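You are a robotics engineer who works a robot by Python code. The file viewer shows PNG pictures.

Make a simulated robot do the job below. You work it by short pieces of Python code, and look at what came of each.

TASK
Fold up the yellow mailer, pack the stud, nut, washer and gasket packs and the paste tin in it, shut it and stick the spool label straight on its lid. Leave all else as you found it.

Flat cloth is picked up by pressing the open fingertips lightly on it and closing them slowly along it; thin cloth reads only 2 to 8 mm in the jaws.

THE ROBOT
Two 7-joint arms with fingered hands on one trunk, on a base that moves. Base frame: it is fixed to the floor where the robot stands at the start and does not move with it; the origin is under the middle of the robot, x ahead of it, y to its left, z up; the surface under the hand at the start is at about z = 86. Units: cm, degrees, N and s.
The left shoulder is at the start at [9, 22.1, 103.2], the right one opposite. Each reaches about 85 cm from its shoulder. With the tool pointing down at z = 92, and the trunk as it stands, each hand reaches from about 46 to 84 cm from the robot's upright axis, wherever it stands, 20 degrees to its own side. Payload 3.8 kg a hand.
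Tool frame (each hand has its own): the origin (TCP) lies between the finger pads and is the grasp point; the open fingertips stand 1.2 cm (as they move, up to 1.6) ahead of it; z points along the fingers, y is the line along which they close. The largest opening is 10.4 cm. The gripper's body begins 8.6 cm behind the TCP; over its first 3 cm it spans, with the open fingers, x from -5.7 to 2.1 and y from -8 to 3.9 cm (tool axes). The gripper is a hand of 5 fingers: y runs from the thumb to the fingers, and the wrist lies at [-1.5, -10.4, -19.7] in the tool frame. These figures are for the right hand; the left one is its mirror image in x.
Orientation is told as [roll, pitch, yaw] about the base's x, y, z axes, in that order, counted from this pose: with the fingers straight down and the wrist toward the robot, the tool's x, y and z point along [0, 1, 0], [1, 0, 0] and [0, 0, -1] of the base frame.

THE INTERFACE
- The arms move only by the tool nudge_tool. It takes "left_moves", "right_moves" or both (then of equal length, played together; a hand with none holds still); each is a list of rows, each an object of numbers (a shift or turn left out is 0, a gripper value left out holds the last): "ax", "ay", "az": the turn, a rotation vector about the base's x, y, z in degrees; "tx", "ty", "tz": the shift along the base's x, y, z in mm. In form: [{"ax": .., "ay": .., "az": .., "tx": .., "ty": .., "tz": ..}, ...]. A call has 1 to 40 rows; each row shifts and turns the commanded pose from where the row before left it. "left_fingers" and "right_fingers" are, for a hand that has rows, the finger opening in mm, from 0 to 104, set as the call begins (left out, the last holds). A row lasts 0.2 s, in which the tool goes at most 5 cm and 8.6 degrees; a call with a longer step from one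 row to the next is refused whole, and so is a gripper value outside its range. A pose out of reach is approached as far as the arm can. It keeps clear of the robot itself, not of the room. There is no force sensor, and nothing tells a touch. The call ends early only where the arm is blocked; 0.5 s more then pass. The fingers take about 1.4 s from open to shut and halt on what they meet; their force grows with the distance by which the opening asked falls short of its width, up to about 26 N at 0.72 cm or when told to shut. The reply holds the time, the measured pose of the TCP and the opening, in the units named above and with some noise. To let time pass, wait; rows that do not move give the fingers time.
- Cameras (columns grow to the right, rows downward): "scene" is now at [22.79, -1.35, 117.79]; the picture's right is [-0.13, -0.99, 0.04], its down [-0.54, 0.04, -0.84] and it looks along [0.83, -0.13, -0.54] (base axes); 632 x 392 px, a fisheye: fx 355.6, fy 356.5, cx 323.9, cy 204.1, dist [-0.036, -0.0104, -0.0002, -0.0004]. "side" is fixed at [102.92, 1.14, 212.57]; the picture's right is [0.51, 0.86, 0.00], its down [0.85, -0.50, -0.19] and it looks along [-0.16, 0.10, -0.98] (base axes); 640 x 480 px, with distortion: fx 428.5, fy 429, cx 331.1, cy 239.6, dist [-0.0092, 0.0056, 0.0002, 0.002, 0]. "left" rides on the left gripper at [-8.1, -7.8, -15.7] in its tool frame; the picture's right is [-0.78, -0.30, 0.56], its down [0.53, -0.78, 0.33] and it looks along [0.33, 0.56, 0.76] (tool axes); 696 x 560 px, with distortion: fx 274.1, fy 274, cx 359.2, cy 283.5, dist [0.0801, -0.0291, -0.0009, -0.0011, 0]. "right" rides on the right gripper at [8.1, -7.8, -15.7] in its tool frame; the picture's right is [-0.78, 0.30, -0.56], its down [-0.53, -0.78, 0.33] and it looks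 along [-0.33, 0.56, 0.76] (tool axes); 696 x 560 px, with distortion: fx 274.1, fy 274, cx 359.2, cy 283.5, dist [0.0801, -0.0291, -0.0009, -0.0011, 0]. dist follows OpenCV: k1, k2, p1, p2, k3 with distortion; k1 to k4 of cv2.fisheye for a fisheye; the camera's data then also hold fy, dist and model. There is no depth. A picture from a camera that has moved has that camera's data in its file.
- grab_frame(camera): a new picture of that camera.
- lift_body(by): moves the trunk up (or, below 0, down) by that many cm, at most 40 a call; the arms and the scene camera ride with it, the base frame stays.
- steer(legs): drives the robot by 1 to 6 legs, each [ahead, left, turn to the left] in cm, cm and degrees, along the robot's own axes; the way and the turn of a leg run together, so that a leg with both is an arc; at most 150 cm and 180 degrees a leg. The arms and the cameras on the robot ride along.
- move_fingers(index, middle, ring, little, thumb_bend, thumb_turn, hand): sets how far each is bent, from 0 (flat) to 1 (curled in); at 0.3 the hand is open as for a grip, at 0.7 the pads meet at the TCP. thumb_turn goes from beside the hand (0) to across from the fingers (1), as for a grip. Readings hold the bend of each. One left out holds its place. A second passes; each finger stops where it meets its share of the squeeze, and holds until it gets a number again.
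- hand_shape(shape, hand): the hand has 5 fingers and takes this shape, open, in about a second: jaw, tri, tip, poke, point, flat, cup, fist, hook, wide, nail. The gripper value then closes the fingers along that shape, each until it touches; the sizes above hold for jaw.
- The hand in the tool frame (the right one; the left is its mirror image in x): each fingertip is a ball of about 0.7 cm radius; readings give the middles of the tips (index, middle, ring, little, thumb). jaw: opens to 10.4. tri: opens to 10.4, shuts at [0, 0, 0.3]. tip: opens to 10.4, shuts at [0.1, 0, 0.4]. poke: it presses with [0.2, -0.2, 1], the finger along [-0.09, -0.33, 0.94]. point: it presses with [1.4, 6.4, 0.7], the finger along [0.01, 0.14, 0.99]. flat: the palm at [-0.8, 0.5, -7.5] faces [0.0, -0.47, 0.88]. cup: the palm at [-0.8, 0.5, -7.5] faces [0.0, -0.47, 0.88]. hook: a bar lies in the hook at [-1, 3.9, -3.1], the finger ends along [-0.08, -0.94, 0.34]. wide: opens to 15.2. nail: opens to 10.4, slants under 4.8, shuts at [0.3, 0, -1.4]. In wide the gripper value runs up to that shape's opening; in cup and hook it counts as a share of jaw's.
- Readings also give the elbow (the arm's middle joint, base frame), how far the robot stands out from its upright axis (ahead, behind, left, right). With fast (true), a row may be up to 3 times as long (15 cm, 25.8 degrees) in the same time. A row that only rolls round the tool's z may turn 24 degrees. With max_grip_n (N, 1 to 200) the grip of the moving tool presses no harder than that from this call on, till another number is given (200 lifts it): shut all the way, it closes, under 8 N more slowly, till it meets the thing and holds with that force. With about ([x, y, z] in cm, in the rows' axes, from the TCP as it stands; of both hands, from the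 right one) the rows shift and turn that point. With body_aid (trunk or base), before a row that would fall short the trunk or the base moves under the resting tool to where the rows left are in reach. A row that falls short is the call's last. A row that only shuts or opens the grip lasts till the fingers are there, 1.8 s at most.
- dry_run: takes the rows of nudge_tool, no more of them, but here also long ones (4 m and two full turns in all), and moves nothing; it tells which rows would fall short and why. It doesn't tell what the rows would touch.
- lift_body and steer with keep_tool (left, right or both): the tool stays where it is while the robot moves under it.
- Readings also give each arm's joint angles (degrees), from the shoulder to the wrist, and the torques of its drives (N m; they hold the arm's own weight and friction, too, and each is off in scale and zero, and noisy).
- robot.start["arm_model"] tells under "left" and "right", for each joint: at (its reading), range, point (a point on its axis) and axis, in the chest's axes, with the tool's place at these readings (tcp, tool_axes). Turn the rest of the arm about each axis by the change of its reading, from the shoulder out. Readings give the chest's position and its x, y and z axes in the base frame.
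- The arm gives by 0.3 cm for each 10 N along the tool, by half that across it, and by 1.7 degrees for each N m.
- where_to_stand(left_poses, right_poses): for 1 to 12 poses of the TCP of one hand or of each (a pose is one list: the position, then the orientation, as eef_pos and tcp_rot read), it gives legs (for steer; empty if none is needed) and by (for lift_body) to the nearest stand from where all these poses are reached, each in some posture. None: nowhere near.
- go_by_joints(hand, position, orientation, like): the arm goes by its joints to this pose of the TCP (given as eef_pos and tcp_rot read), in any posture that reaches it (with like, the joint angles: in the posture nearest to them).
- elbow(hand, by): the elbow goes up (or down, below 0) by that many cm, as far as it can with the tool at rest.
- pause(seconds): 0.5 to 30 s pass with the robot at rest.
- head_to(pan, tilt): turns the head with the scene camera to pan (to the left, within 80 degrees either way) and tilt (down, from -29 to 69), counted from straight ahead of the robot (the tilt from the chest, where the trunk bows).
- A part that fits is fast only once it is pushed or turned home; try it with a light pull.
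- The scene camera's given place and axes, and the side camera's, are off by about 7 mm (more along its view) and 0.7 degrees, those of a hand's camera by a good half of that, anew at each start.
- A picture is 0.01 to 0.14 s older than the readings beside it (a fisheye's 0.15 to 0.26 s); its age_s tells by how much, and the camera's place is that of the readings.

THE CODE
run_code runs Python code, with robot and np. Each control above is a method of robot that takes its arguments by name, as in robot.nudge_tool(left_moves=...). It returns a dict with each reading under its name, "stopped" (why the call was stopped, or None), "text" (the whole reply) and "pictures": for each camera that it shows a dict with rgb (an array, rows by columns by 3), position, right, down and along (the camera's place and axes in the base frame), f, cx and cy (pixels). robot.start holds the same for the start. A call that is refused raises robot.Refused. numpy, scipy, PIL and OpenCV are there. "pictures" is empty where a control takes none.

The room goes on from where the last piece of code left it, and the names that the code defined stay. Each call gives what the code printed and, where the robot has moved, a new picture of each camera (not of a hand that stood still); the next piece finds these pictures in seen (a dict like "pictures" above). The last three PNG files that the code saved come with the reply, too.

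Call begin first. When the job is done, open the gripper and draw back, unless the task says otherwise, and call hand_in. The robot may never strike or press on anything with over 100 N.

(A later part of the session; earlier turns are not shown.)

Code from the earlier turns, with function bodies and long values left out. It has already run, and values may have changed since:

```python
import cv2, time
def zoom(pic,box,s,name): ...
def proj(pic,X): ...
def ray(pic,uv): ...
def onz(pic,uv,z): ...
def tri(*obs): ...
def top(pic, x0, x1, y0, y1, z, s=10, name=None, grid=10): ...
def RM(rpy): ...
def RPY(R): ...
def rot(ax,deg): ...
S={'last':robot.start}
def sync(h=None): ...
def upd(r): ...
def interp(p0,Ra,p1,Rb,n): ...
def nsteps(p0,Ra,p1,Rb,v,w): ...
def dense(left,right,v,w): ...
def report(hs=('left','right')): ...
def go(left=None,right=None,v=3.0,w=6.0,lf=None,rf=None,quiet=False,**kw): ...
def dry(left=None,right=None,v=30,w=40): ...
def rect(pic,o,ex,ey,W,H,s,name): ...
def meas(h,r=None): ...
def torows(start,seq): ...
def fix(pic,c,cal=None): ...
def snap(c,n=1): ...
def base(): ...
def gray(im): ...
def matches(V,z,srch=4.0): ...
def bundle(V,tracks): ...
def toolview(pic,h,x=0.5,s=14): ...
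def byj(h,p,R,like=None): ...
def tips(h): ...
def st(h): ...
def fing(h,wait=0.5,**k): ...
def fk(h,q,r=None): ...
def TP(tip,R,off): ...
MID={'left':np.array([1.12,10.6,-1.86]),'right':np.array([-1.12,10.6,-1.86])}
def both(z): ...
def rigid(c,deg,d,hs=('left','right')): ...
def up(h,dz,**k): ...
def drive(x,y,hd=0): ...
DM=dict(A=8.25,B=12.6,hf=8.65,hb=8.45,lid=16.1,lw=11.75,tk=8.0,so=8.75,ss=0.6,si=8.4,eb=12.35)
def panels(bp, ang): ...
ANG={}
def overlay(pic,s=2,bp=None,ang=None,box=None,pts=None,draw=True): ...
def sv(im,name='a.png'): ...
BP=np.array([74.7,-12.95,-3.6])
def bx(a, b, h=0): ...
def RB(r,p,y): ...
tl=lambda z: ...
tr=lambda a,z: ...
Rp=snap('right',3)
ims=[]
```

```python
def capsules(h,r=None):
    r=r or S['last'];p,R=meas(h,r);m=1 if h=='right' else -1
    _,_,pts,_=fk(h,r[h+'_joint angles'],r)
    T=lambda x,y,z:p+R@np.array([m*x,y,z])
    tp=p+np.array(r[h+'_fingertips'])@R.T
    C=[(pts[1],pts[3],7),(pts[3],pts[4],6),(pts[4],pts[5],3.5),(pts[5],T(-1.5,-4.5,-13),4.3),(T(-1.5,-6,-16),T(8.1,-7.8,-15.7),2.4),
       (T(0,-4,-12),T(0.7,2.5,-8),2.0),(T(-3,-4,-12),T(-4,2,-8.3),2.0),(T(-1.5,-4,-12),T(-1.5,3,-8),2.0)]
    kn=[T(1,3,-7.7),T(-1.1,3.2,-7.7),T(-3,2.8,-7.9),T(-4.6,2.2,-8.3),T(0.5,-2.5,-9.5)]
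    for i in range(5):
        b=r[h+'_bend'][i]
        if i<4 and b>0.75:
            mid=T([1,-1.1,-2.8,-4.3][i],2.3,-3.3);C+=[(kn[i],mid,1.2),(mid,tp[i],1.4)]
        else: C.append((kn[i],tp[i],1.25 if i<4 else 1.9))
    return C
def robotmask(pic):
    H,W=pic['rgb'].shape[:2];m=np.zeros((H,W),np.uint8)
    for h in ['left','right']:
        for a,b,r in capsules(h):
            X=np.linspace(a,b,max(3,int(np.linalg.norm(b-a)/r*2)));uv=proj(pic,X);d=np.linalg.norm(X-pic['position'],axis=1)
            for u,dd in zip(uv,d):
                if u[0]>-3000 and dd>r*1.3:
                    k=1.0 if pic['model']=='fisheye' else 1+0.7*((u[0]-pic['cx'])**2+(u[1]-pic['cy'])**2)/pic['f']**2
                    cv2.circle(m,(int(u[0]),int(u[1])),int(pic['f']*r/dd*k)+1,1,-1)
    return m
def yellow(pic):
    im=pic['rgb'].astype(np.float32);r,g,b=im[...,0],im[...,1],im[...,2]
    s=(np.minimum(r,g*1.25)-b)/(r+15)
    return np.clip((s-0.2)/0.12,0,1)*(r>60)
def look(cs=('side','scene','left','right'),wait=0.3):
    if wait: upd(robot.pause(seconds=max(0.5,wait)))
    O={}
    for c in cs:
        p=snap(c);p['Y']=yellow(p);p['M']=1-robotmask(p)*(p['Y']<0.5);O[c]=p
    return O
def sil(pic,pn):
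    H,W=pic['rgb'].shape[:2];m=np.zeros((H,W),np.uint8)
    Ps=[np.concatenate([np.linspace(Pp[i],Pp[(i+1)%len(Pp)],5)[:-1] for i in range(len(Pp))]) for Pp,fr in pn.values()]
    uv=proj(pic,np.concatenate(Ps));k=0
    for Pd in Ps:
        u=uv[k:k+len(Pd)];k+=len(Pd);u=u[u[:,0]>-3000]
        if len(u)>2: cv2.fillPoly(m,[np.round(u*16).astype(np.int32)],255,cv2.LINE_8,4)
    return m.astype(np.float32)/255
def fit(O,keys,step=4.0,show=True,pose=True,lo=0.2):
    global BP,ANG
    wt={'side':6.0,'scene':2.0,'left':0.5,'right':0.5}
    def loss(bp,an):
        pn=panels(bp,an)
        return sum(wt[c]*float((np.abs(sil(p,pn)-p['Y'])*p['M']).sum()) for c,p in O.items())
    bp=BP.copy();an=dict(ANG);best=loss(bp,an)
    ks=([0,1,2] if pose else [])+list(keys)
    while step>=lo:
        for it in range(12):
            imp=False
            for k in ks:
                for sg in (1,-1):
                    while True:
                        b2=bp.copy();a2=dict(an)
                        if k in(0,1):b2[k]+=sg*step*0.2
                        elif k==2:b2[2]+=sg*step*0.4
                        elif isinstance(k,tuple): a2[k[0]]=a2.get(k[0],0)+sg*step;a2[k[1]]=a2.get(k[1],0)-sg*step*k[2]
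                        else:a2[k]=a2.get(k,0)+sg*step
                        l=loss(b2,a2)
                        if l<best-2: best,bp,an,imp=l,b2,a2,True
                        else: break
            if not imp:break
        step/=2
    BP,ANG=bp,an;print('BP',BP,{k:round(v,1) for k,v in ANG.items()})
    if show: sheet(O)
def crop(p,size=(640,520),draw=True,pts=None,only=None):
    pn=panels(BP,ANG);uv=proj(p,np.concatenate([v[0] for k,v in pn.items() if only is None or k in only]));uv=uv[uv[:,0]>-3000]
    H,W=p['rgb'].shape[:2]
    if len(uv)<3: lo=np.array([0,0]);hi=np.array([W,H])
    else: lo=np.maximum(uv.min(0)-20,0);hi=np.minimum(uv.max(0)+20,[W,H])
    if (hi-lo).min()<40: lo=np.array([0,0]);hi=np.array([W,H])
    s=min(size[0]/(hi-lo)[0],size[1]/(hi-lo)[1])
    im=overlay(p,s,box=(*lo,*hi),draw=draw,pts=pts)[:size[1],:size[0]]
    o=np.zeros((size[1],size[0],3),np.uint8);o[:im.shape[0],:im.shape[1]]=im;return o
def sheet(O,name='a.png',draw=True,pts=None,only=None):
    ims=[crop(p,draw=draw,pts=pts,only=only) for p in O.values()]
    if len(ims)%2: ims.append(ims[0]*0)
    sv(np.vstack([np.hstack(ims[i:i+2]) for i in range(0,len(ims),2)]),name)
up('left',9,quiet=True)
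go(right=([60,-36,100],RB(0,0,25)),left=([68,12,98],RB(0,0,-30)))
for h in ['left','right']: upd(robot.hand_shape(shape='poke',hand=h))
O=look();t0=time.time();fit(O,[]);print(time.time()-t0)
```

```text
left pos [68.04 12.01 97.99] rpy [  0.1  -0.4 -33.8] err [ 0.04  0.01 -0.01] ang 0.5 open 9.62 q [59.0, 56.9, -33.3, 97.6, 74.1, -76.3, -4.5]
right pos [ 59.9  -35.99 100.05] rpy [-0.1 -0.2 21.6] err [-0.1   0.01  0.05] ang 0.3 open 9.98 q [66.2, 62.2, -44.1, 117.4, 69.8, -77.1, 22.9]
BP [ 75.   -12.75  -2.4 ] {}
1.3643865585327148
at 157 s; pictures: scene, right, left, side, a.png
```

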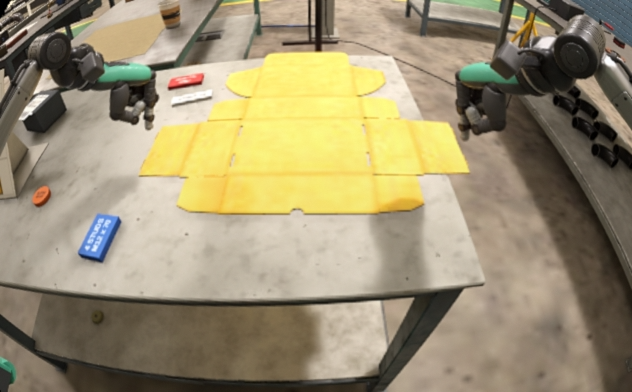

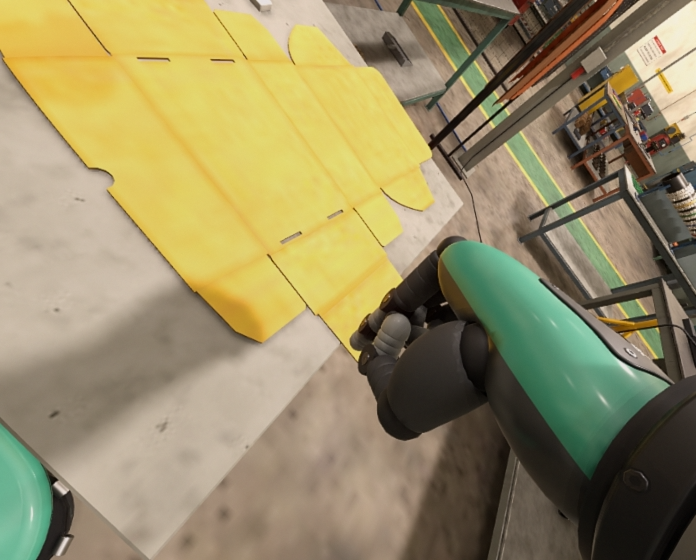

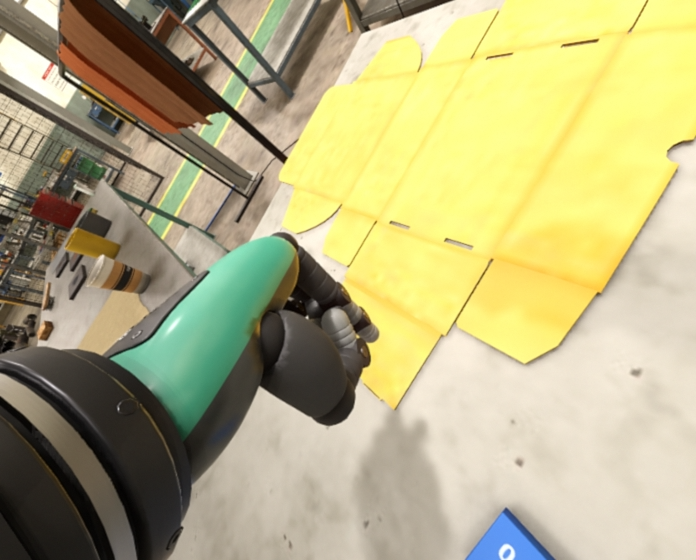

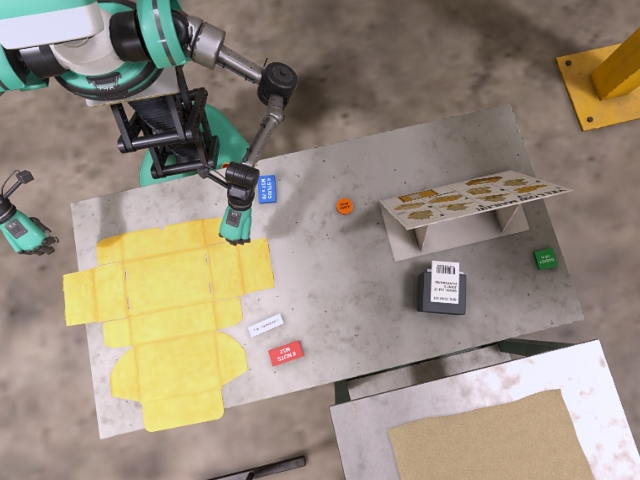

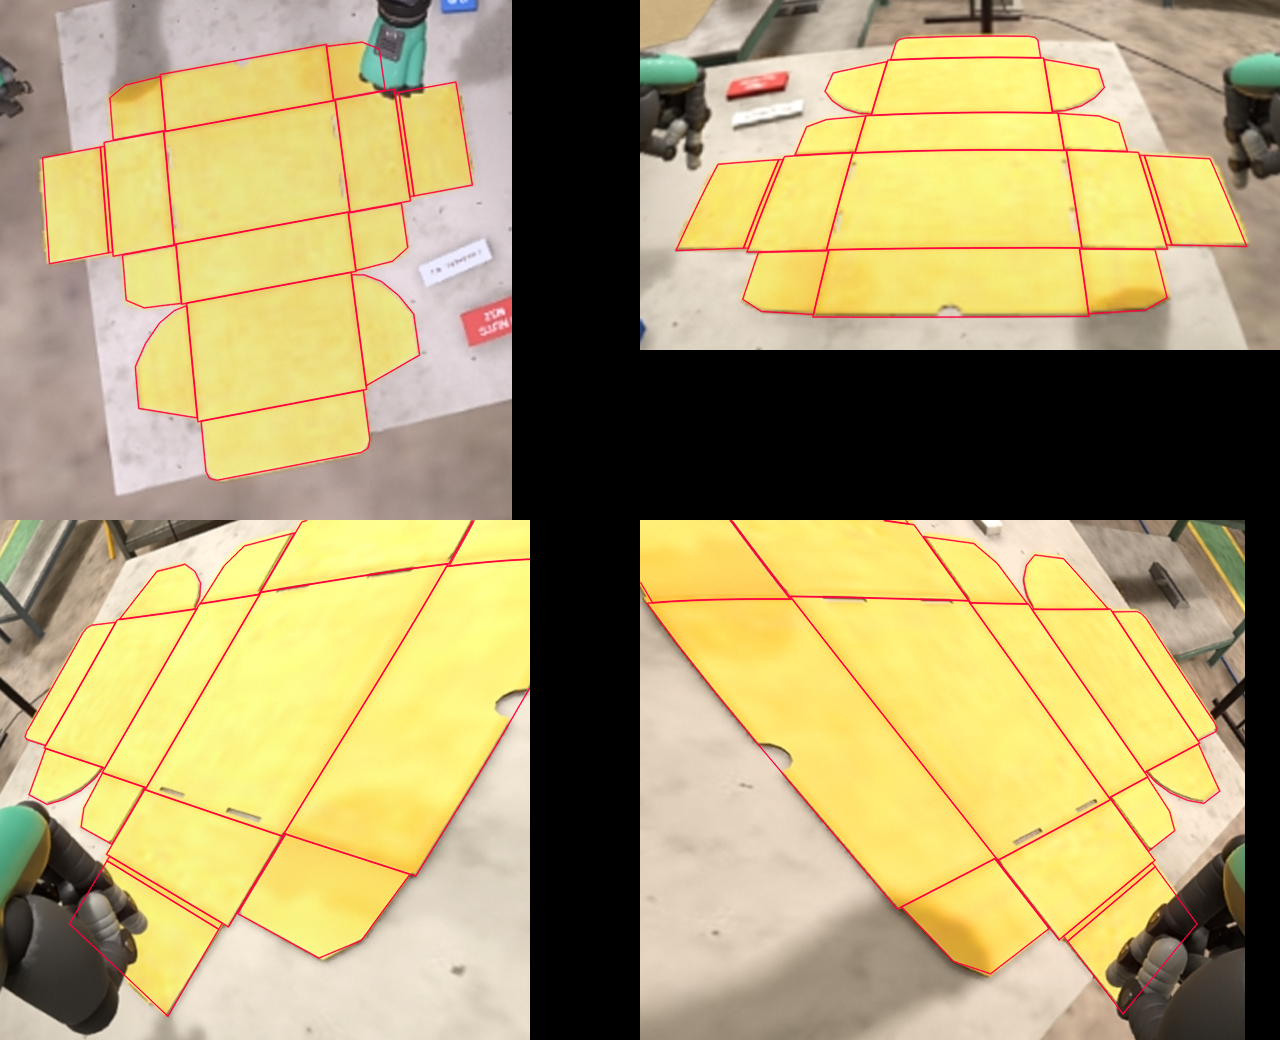

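```python
BP[1]=-12.85
print(S['last']['left_fingertips'],S['last']['right_fingertips'])
def tipoff(h,i=0): return np.array(S['last'][h+'_fingertips'][i])
PK={h:tipoff(h) for h in ['left','right']}
RL=RB(0,-5,-10);RR=RB(0,-5,5)
tl=lambda z:TP(bx(9.7,21.7,z),RL,PK['left'])
tr=lambda z:TP(bx(9.5,-28,z),RR,PK['right'])
print(dry(left=[tl(5),tl(0)],right=[tr(5),tr(-1)])[:350])
```

```text
[[-0.2, 0.08, 0.3], [0.9, -0.41, -4.71], [2.53, -0.67, -5.52], [3.68, -0.81, -6.22], [-0.61, -0.35, -4.06]] [[0.13, 0.07, 0.23], [-0.92, -0.4, -4.75], [-2.49, -0.63, -5.66], [-3.74, -0.94, -6.14], [0.57, -0.33, -4.13]]
every row is in reach
left fingertips at the last pose, as now bent (base frame): [[84.3, -17.7, 86.0], [84.0, -16.3, 91.0], [84.5, -14.7, 91.7], [85.0, -13.6, 92.4], [83.4, -17.7, 90.4]]
right fingertips at the last pose, as now bent (base frame): [[67.0, -64.3, 85.0], [65.8, -65.1, 89.9], [65.0, -66.6, 90.8], [64.5, -67.7, 91.4], [66.3, -63.7, 89
at 157 s; pictures: scene, side
```

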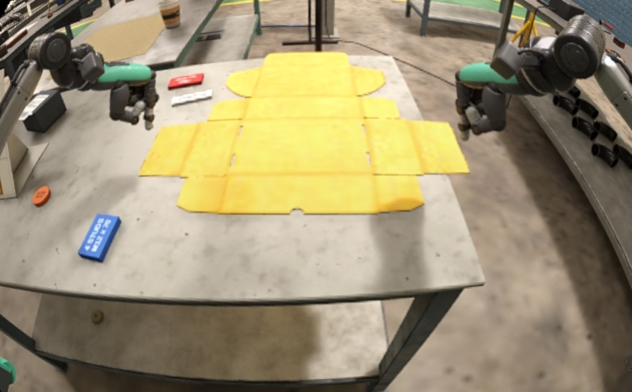

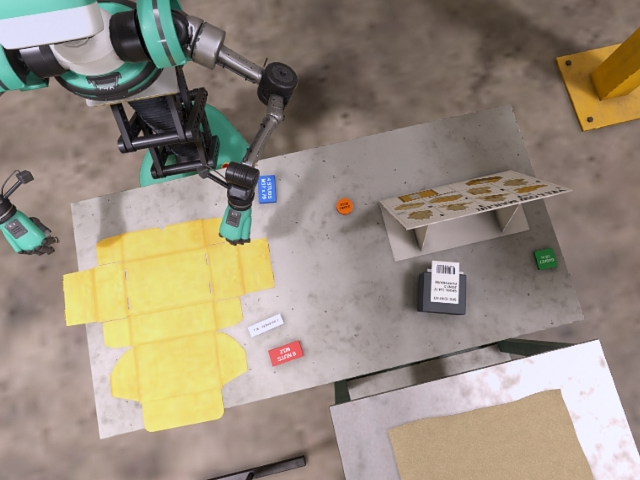

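```python
go(left=tl(5),right=tr(5))
go(left=tl(1.5),right=tr(0.3),v=1.5)
for z in [1.0,0.8]:
    go(left=tl(z),right=tr(-0.2),v=1,quiet=True);st('left')
BP0=BP.copy()
go(**rigid(BP,0.5,[-4.5,-3.5,0]),v=0.6);st('left');st('right')
BP=BP+np.array([-3.5,-2.5,0.5])
O=look();fit(O,[])
```

```text
left pos [85.64  8.7  91.26] rpy [  0.   -5.  -12.5] err [ 0.1   0.06 -0.08] ang 0.1 open 0.0 q [74.0, 26.7, -42.9, 51.9, 49.0, -59.6, 2.2]
right pos [ 83.06 -41.37  91.17] rpy [ 0.3 -5.   2.5] err [-0.17 -0.01 -0.1 ] ang 0.3 open 0.0 q [76.4, 29.6, -52.3, 55.6, 50.1, -58.3, 13.8]
left pos [85.65  8.67 87.64] rpy [ -0.2  -5.1 -12.6] err [ 0.11  0.02 -0.2 ] ang 0.3 open 0.0 q [71.2, 25.8, -43.0, 49.8, 48.6, -55.6, 1.2]
right pos [ 82.92 -41.35  86.5 ] rpy [ 0.3 -5.   2.5] err [-0.31  0.01 -0.07] ang 0.3 open 0.0 q [73.1, 28.7, -54.2, 52.6, 50.0, -52.4, 13.7]
left cmd [85.54  8.64 87.34] err [ 0.08 -0.09 -0.06] rot [-0.1  0.  -0.1] bend [0.71, 0.93, 0.95, 0.96, 1.0, 1.0] tipz [86.99 91.93 92.72 93.4  91.3 ] tq [17.38, 1.48, 4.98, 5.37, -0.05, 0.77, 0.01]
left cmd [85.54  8.64 87.14] err [ 0.16  0.09 -0.06] rot [-0.1  0.  -0.1] bend [0.71, 0.93, 0.95, 0.96, 1.0, 1.0] tipz [86.79 91.73 92.52 93.2  91.1 ] tq [17.03, 2.18, 4.91, 5.19, -0.01, 0.79, 0.03]
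left pos [80.89  5.38 87.11] rpy [  0.   -5.1 -12. ] err [ 0.04  0.15 -0.03] ang 0.1 open 0.0 q [63.8, 32.8, -45.7, 71.0, 43.8, -59.8, 16.2]
right pos [ 78.76 -44.84  86.07] rpy [ 0.3 -5.2  3.1] err [-0.22 -0.06 -0.  ] ang 0.4 open 0.0 q [66.5, 40.1, -51.9, 68.0, 51.4, -54.0, 16.1]
left cmd [80.85  5.23 87.14] err [ 0.04  0.15 -0.03] rot [-0.  -0.1 -0.1] bend [0.71, 0.93, 0.95, 0.96, 1.0, 1.0] tipz [86.82 91.76 92.55 93.23 91.15] tq [15.74, 1.15, 5.81, 3.99, 0.03, 0.59, -0.06]
right cmd [ 78.98 -44.78  86.07] err [-0.22 -0.06 -0.  ] rot [ 0.3 -0.2  0. ] bend [0.71, 0.93, 0.95, 0.96, 1.0, 1.0] tipz [85.77 90.76 91.64 92.08 90.16] tq [19.74, 2.98, 9.9, 4.04, -0.06, 0.8, -0.07]
BP [ 71.5  -15.35  -2.  ] {}
at 165 s; pictures: scene, right, left, side, a.png
```

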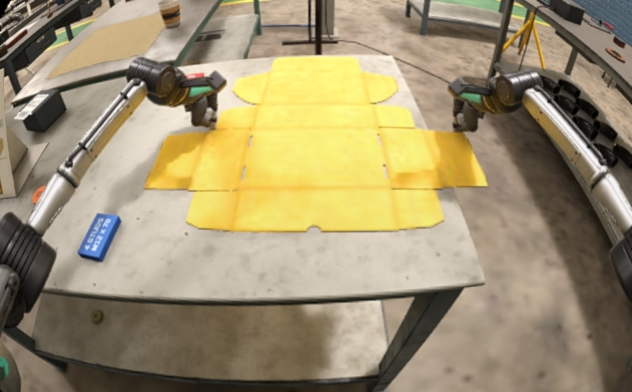

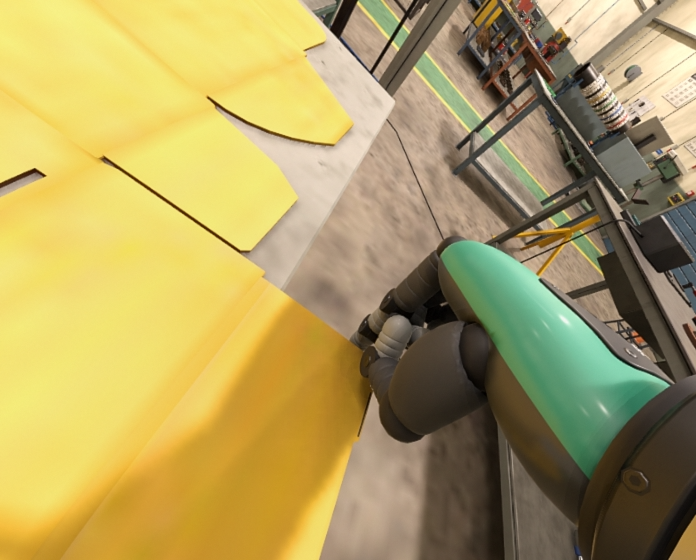

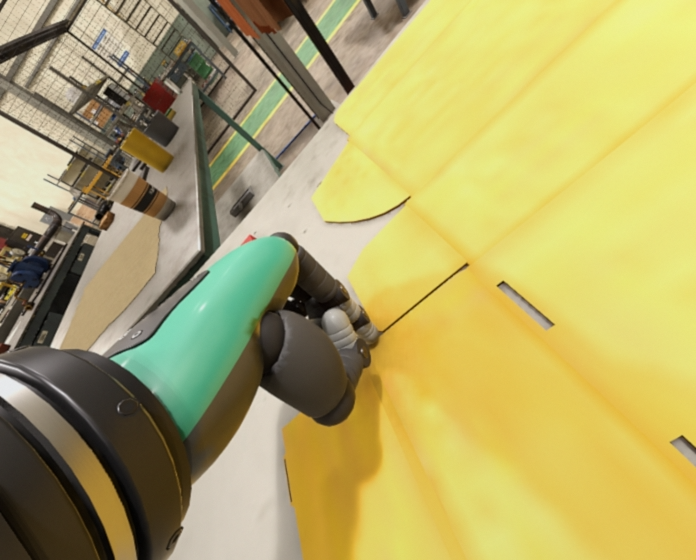

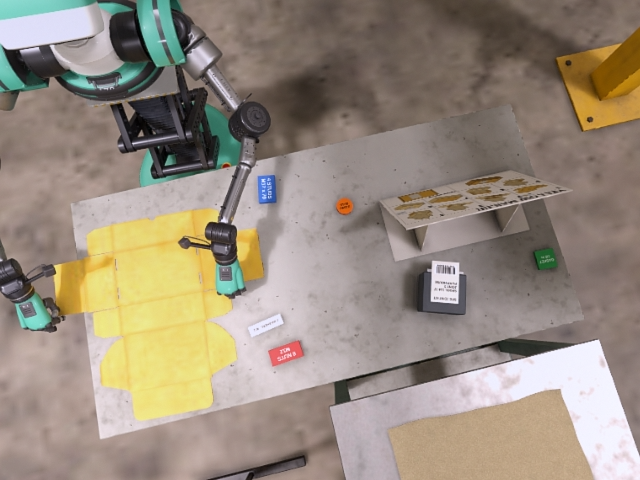

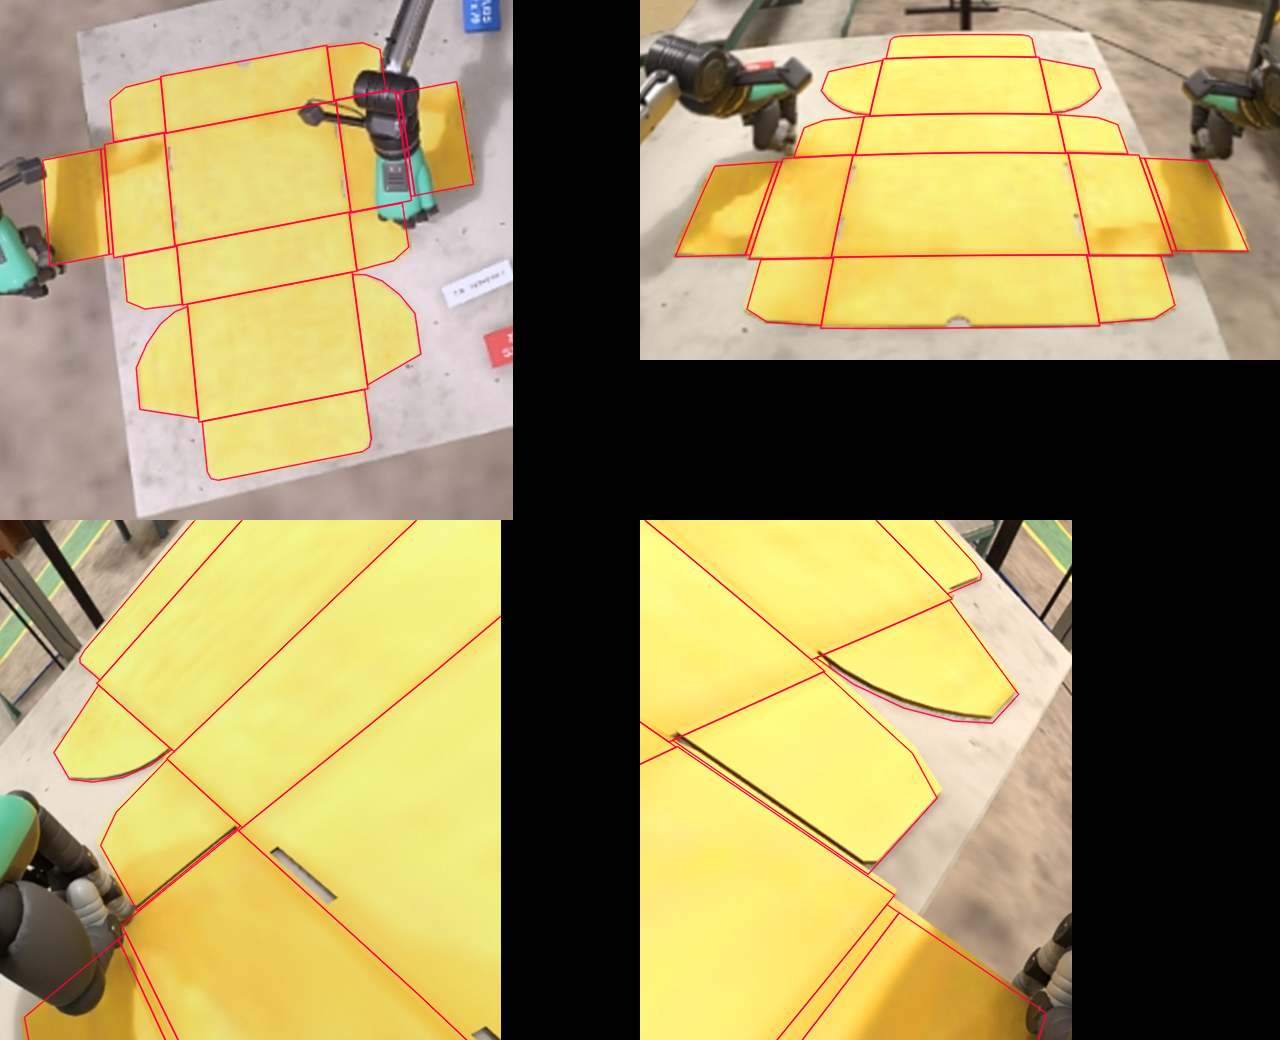

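```python
g=rigid(BP,1.8,[-16,-8.6,0]);g['right']=(g['right'][0]+[0,0,-0.7],g['right'][1])
print(dry(**g)[:200])
go(**g,v=0.8);st('left');st('right')
BP=BP+np.array([-16,-8.6,1.8])
go(**rigid(BP,0,[0.8,0.3,0]),v=0.8,quiet=True)
go(**rigid(BP,0,[0,0,10]),quiet=True)
O=look();fit(O,['Sr','Ir','F'])
```

```text
every row is in reach
left fingertips at the last pose, as now bent (base frame): [[60.5, -22.4, 86.8], [60.1, -21.0, 91.7], [60.6, -19.4, 92.5], [61.0, -18.3, 93.2], [59.5, -22.4, 91.1]]
right finger
left pos [64.17 -2.95 87.07] rpy [ -0.1  -5.  -10.4] err [-0.03  0.13 -0.07] ang 0.3 open 0.0 q [47.7, 42.9, -47.5, 115.5, 29.0, -76.7, 45.9]
right pos [ 63.86 -53.09  85.35] rpy [-0.  -5.3  4.9] err [-0.04  0.04 -0.02] ang 0.3 open 0.0 q [46.3, 75.5, -47.9, 101.3, 62.7, -43.2, 21.3]
left cmd [64.2  -3.08 87.14] err [-0.03  0.13 -0.07] rot [-0.1  0.  -0.3] bend [0.71, 0.93, 0.95, 0.96, 1.0, 1.0] tipz [86.73 91.72 92.51 93.19 91.11] tq [10.68, 1.45, 5.88, 3.53, -0.09, 0.28, -0.06]
right cmd [ 63.9  -53.13  85.37] err [-0.04  0.04 -0.02] rot [ 0.  -0.3 -0. ] bend [0.71, 0.93, 0.95, 0.96, 1.0, 1.0] tipz [85.05 90.04 90.93 91.38 89.43] tq [11.61, 9.43, 11.93, 1.79, -0.08, 0.96, -0.06]
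BP [ 56.1 -22.5  -1.9] {'Ir': -2.2, 'Sr': 4.5, 'F': 1.8}
at 173 s; pictures: scene, right, left, side, a.png
```

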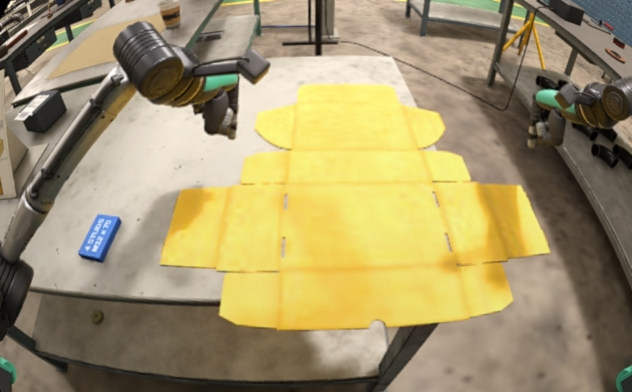

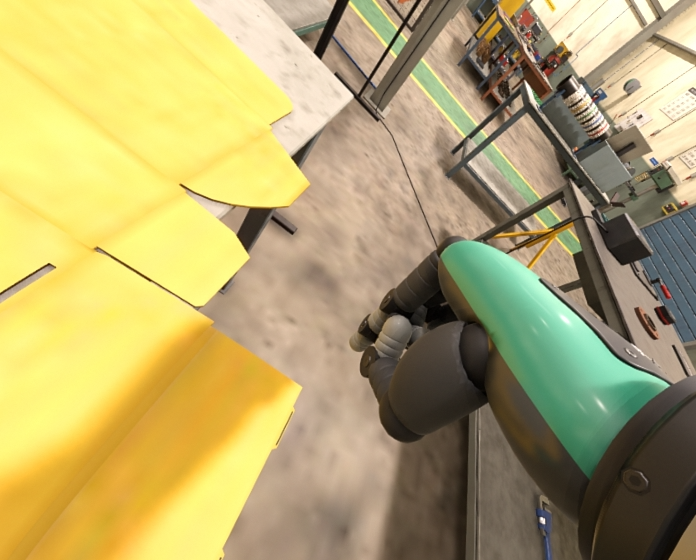

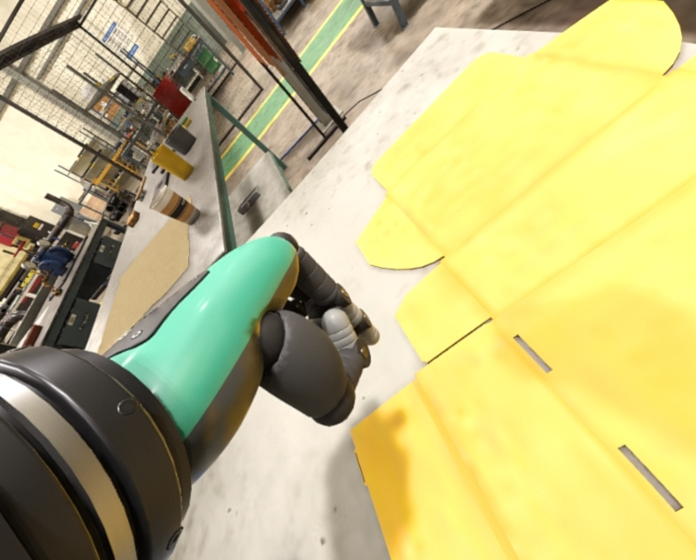

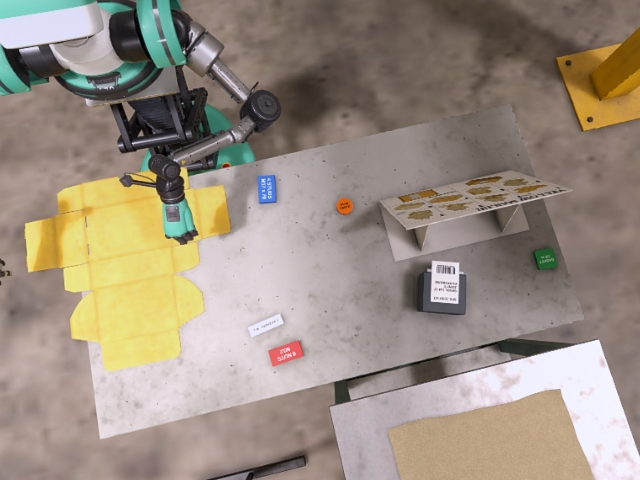

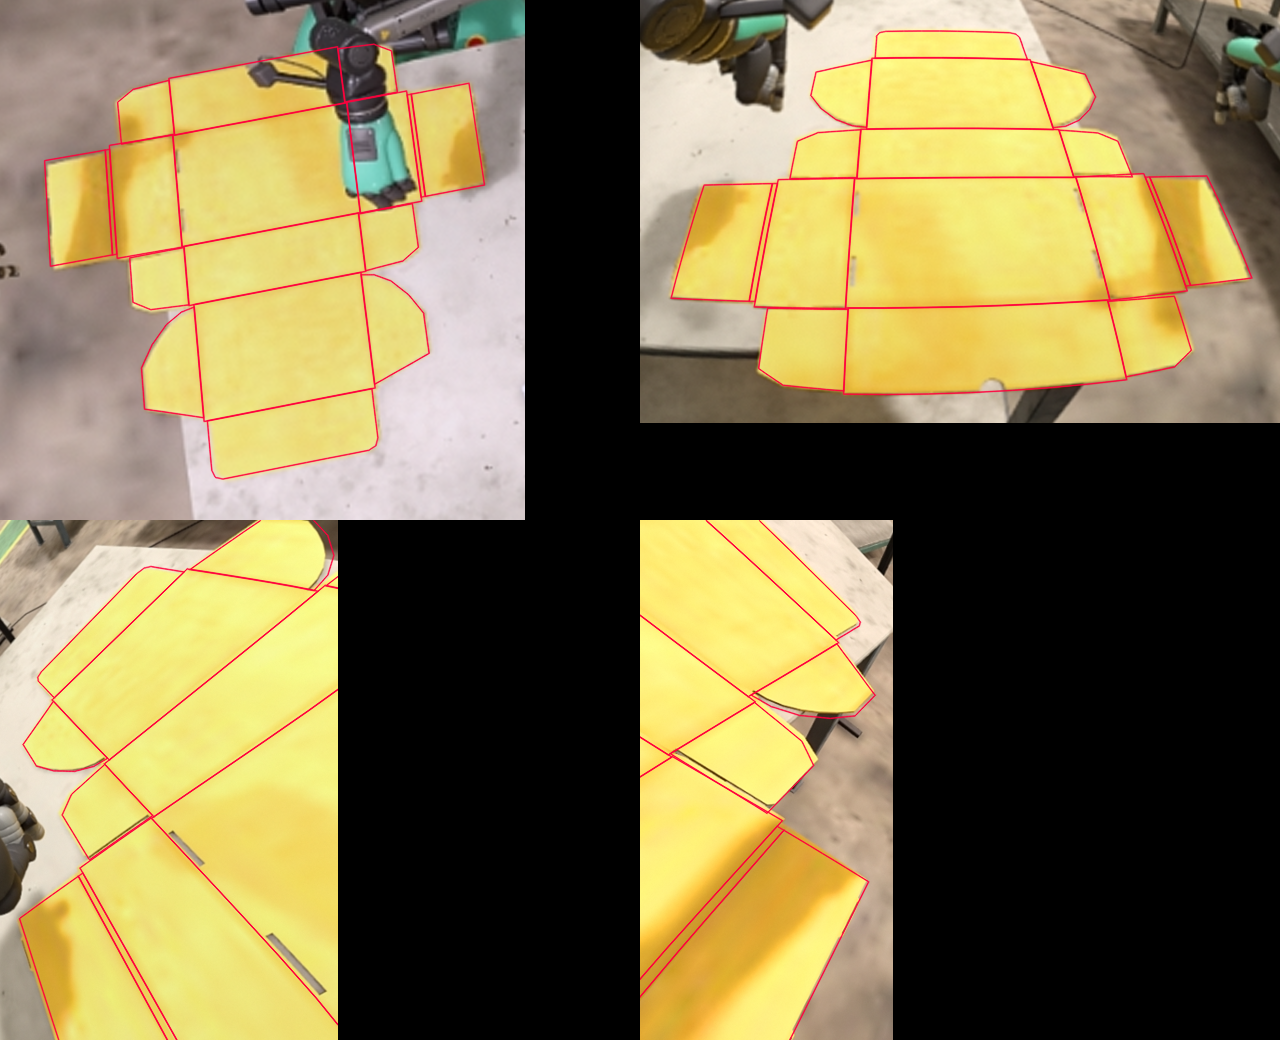

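```python
BP[1]=-22.6;ANG={}
go(left=([64,2,104],RB(0,0,-30)),right=([60,-48,104],RB(0,0,15)),quiet=True)
for h in ['left','right']: upd(robot.hand_shape(shape='flat',hand=h))
drive(-5,-22.5,-2)
O=look();fit(O,[])
def hingeF(th,rho,off,b):
    t=np.radians(th);return bx(-DM['A']-rho*np.cos(t)-off*np.sin(t),b,rho*np.sin(t)-off*np.cos(t))
RL=RB(0,0,-80)
tl=lambda z,a=1.5:TP(bx(a,2,z),RL,MID['left'])
def trF(th,rho=7.0,off=0.85,b=-6): return TP(hingeF(th,rho,off,b),RB(0,-32+max(th,0)*0.15,20),MID['right'])
pre=TP(bx(-22,-8,8),RB(0,-32,20),MID['right']);pre2=TP(bx(-20,-7.5,-2),RB(0,-32,20),MID['right'])
print(dry(left=[tl(8),tl(0)],right=[pre,pre2,trF(-10),trF(45),trF(90),trF(125)])[:450])
```

```text
base [ -5.05 -22.89  -2.9 ] [64.2, 34.8, 49.8, 57.3]
BP [ 56.1  -22.75  -1.2 ] {}
right hand would fall short: row 1, 2, 3, 4, 5, 6 (row 1: joint 4 at its end (1 is at the shoulder); short by 2.7 cm and 2.0 degrees; another posture of the arm reaches the last pose; with body_aid the robot looks for a place from which the rows are in reach)
left fingertips at the last pose, as now bent (base frame): [[47.0, -35.9, 86.4], [49.2, -37.2, 85.8], [51.4, -36.7, 86.3], [54.0, -34.8, 87.4], [44.8, -31.5, 88.6]]
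right fingertips at the
at 178 s; pictures: scene, right, left, side, a.png
```

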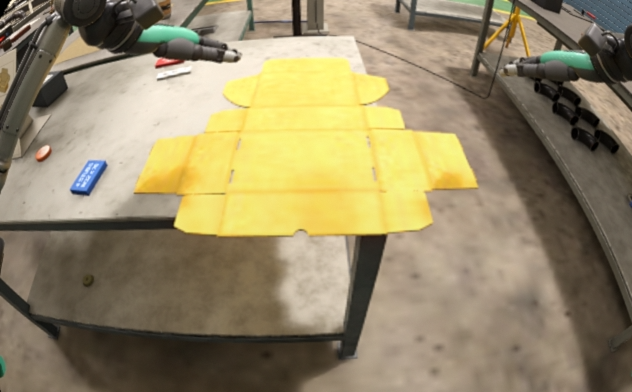

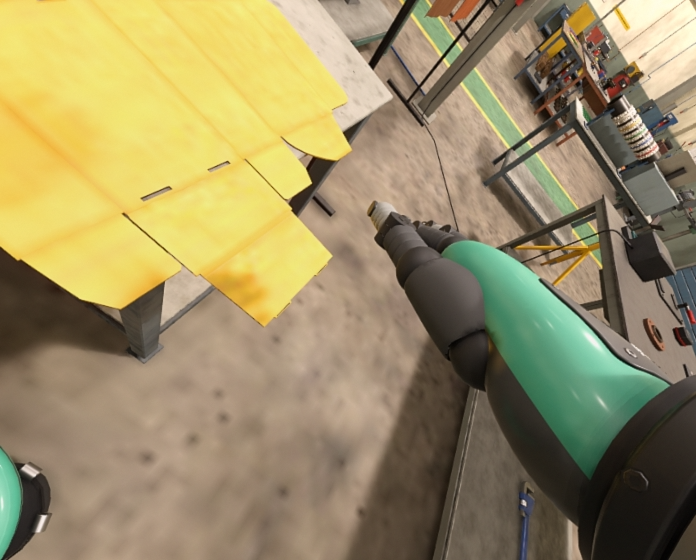

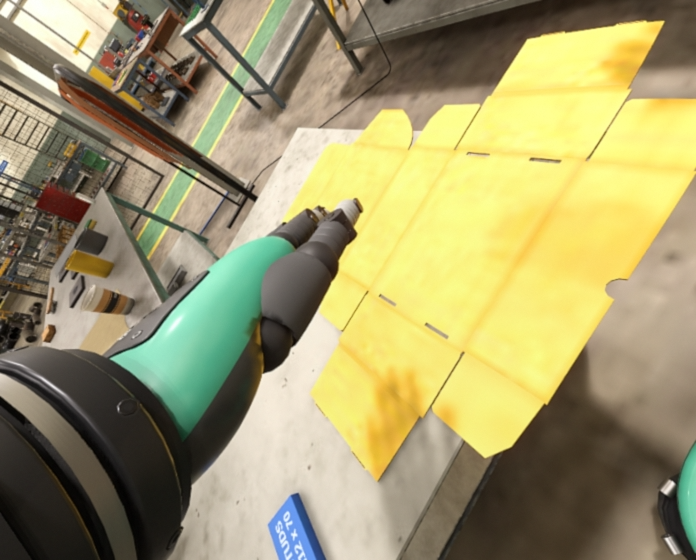

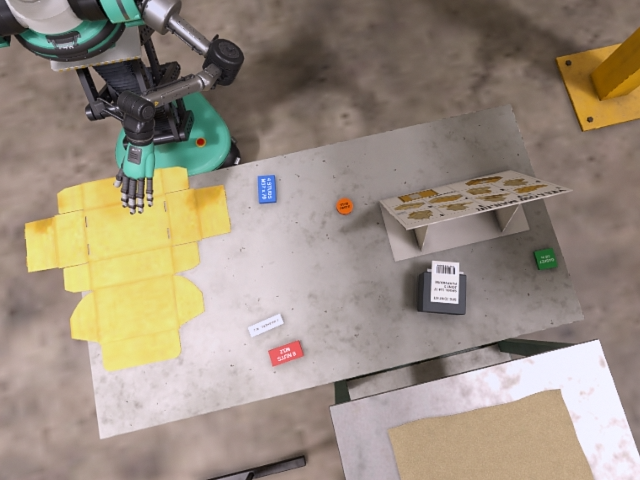

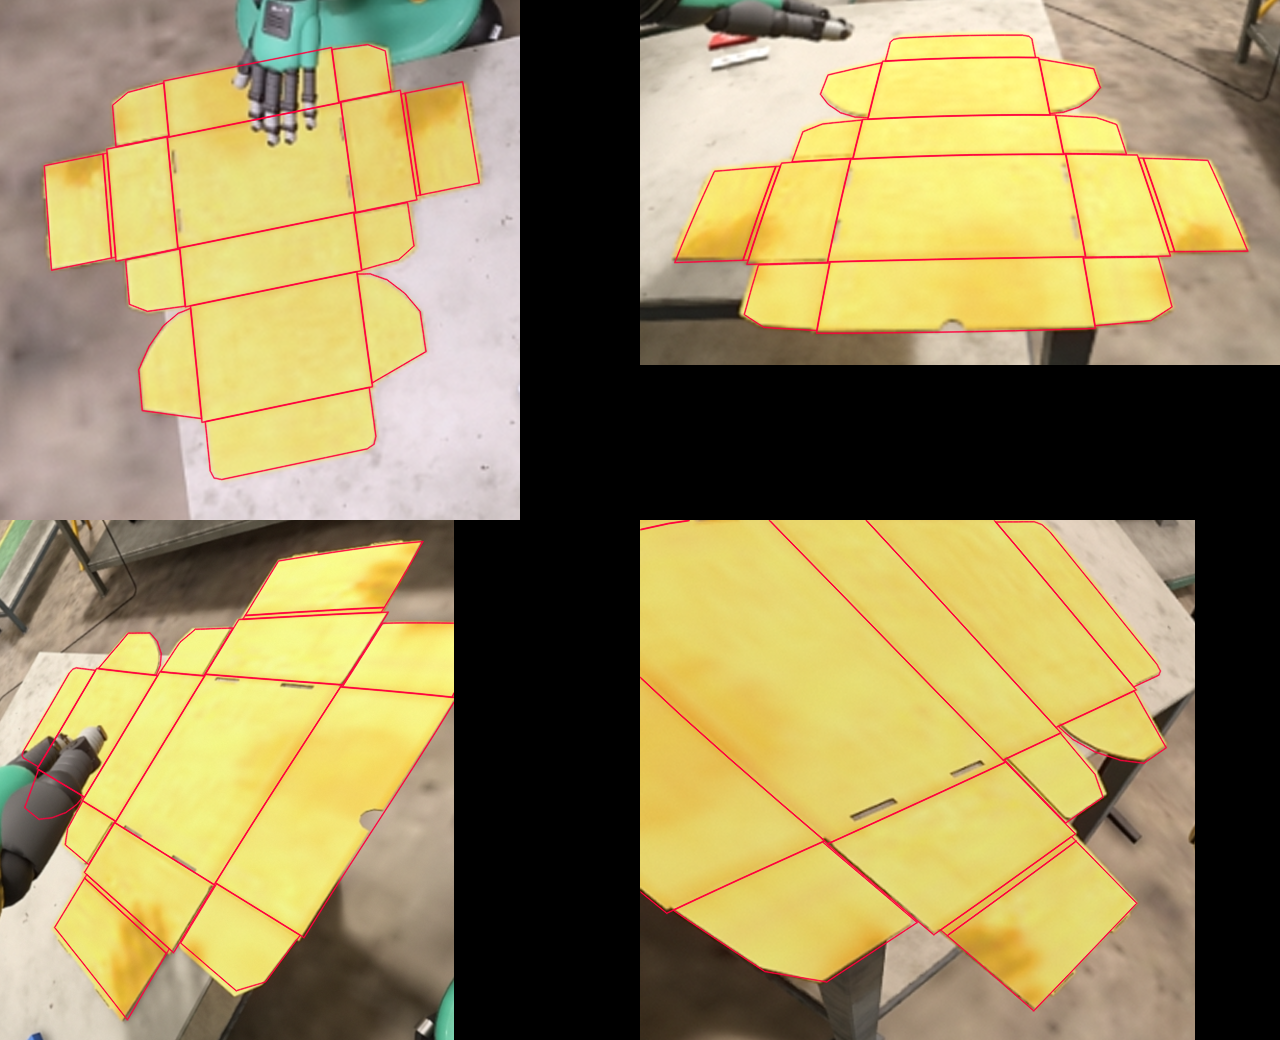

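```python
SIDE=[np.eye(3),np.zeros(3)]
_fix0=fix
def fix(pic,c,cal=None):
    o=_fix0(pic,c,cal)
    if c=='side':
        Q,t=SIDE;o['position']=Q@o['position']+t
        for k in('right','down','along'):o[k]=Q@o[k]
    return o
def resid(O,keys=()):
    global BP
    b0=BP.copy()
    fit({c:p for c,p in O.items() if c!='side'},keys,show=False);b1=BP.copy()
    fit({'side':O['side']},[],step=2,lo=0.1,show=False);b2=BP.copy()
    Q=rot([0,0,1],b1[2]-b2[2]);t=np.array([b1[0],b1[1],0])-Q@np.array([b2[0],b2[1],0])
    SIDE[0],SIDE[1]=Q@SIDE[0],Q@SIDE[1]+t;BP=b1
    O['side'].update({k:v for k,v in fix(O['side']['raw'],'side').items() if k in('position','right','down','along')})
drive(-11,-22.5,-2.9)
O=look();resid(O)
RL=RB(0,0,-78)
def trF(th,rho=7.0,off=0.85,b=-6): return TP(hingeF(th,rho,off,b),RB(0,-32+max(th,0)*0.15,35),MID['right'])
pre=TP(bx(-20,-10,8),RB(0,-32,35),MID['right']);pre2=TP(bx(-19.5,-9,-2.5),RB(0,-32,35),MID['right'])
print(dry(left=[tl(8),tl(0)],right=[pre,pre2,trF(-10),trF(45),trF(90),trF(125)])[:450])
```

```text
base [-11.15 -22.13  -2.5 ] [64.7, 35.9, 50.0, 57.1]
BP [ 56.  -22.8  -1.6] {}
BP [ 56.15 -22.55  -1.6 ] {}
every row is in reach
left fingertips at the last pose, as now bent (base frame): [[46.4, -35.8, 86.7], [48.5, -37.1, 86.1], [50.7, -36.5, 86.6], [53.3, -34.5, 87.8], [44.0, -31.5, 88.9]]
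right fingertips at the last pose, as now bent (base frame): [[38.0, -40.7, 92.2], [39.8, -42.5, 92.4], [39.5, -44.9, 92.7], [37.8, -47.6, 93.3], [33.2, -39.1, 93.8]]
at 180 s; pictures: scene, right, left, side
```

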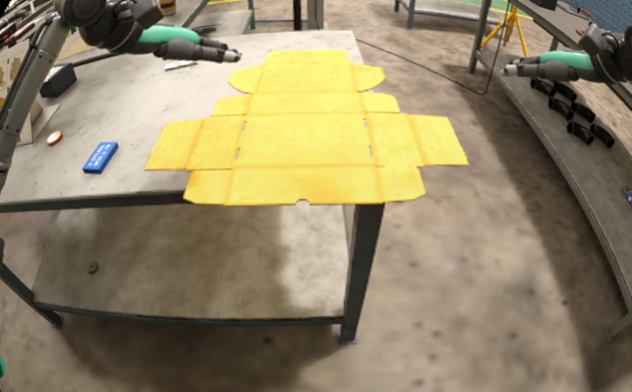

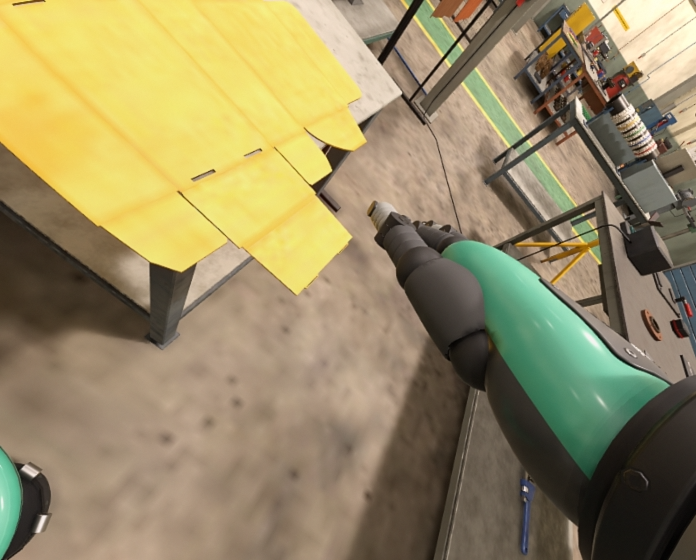

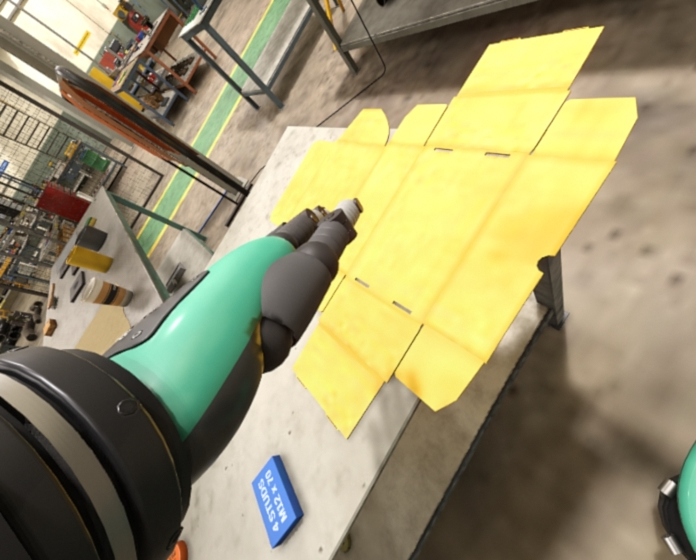

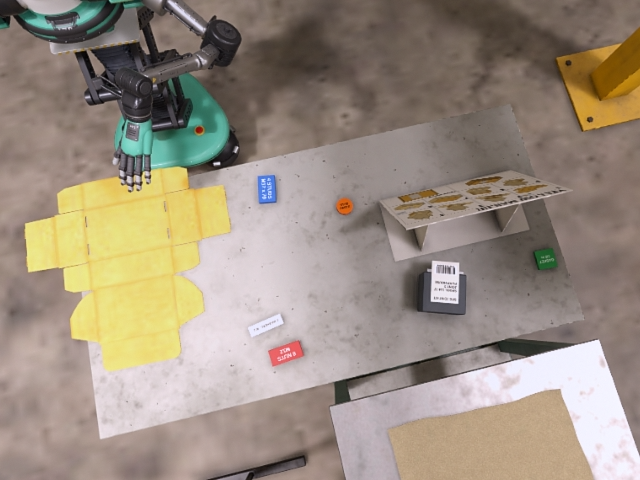

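```python
go(left=tl(8),right=pre,quiet=True)
go(left=tl(2),right=pre2,v=2,quiet=True)
go(left=tl(-0.1),right=trF(-12),v=1.2,quiet=True);st('left')
go(right=[trF(t) for t in range(-6,51,7)],v=0.8,quiet=True);st('right');st('left')
ANG['F']=52
O=look();fit(O,['F','Fl','Fr'],show=False);sheet(O,'a.png')
go(right=[trF(t) for t in range(43,-10,-7)],v=0.8,quiet=True)
ANG['F']=25
O=look();fit(O,['F','Fl','Fr'],show=False);sheet(O,'b.png')
```

```text
left cmd [ 54.54 -10.62  84.09] err [-0.04 -0.02  0.28] rot [-1.  -0.4  0. ] bend [0.0, 0.0, 0.0, 0.0, 0.7, 0.0] tipz [87.09 86.86 86.95 88.16 89.13] tq [14.65, 0.14, 3.25, 4.68, 0.43, 0.2, 0.0]
right cmd [ 34.41 -32.37  84.78] err [-0.28  0.15  0.01] rot [0.4 0.1 0.2] bend [0.01, 0.0, 0.01, 0.0, 0.7, 0.0] tipz [90.65 90.93 90.75 91.19 91.36] tq [13.36, 2.54, 13.7, 5.05, -0.9, 1.05, -0.03]
left cmd [ 54.54 -10.62  84.09] err [ 0.11 -0.17  0.84] rot [-2.4 -0.9  0.4] bend [0.0, 0.0, 0.0, 0.0, 0.7, 0.0] tipz [87.85 87.54 87.76 88.92 89.81] tq [9.82, 2.29, 0.43, 2.04, -1.43, -1.09, -0.17]
BP [ 55.6 -22.3  -1.2] {'F': 41.8, 'Fr': 33.2, 'Fl': 7.0}
BP [ 56.1 -22.4  -1.7] {'F': 12.0, 'Fr': 8.5, 'Fl': 3.5}
at 195 s; pictures: scene, right, left, side, a.png, b.png
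```

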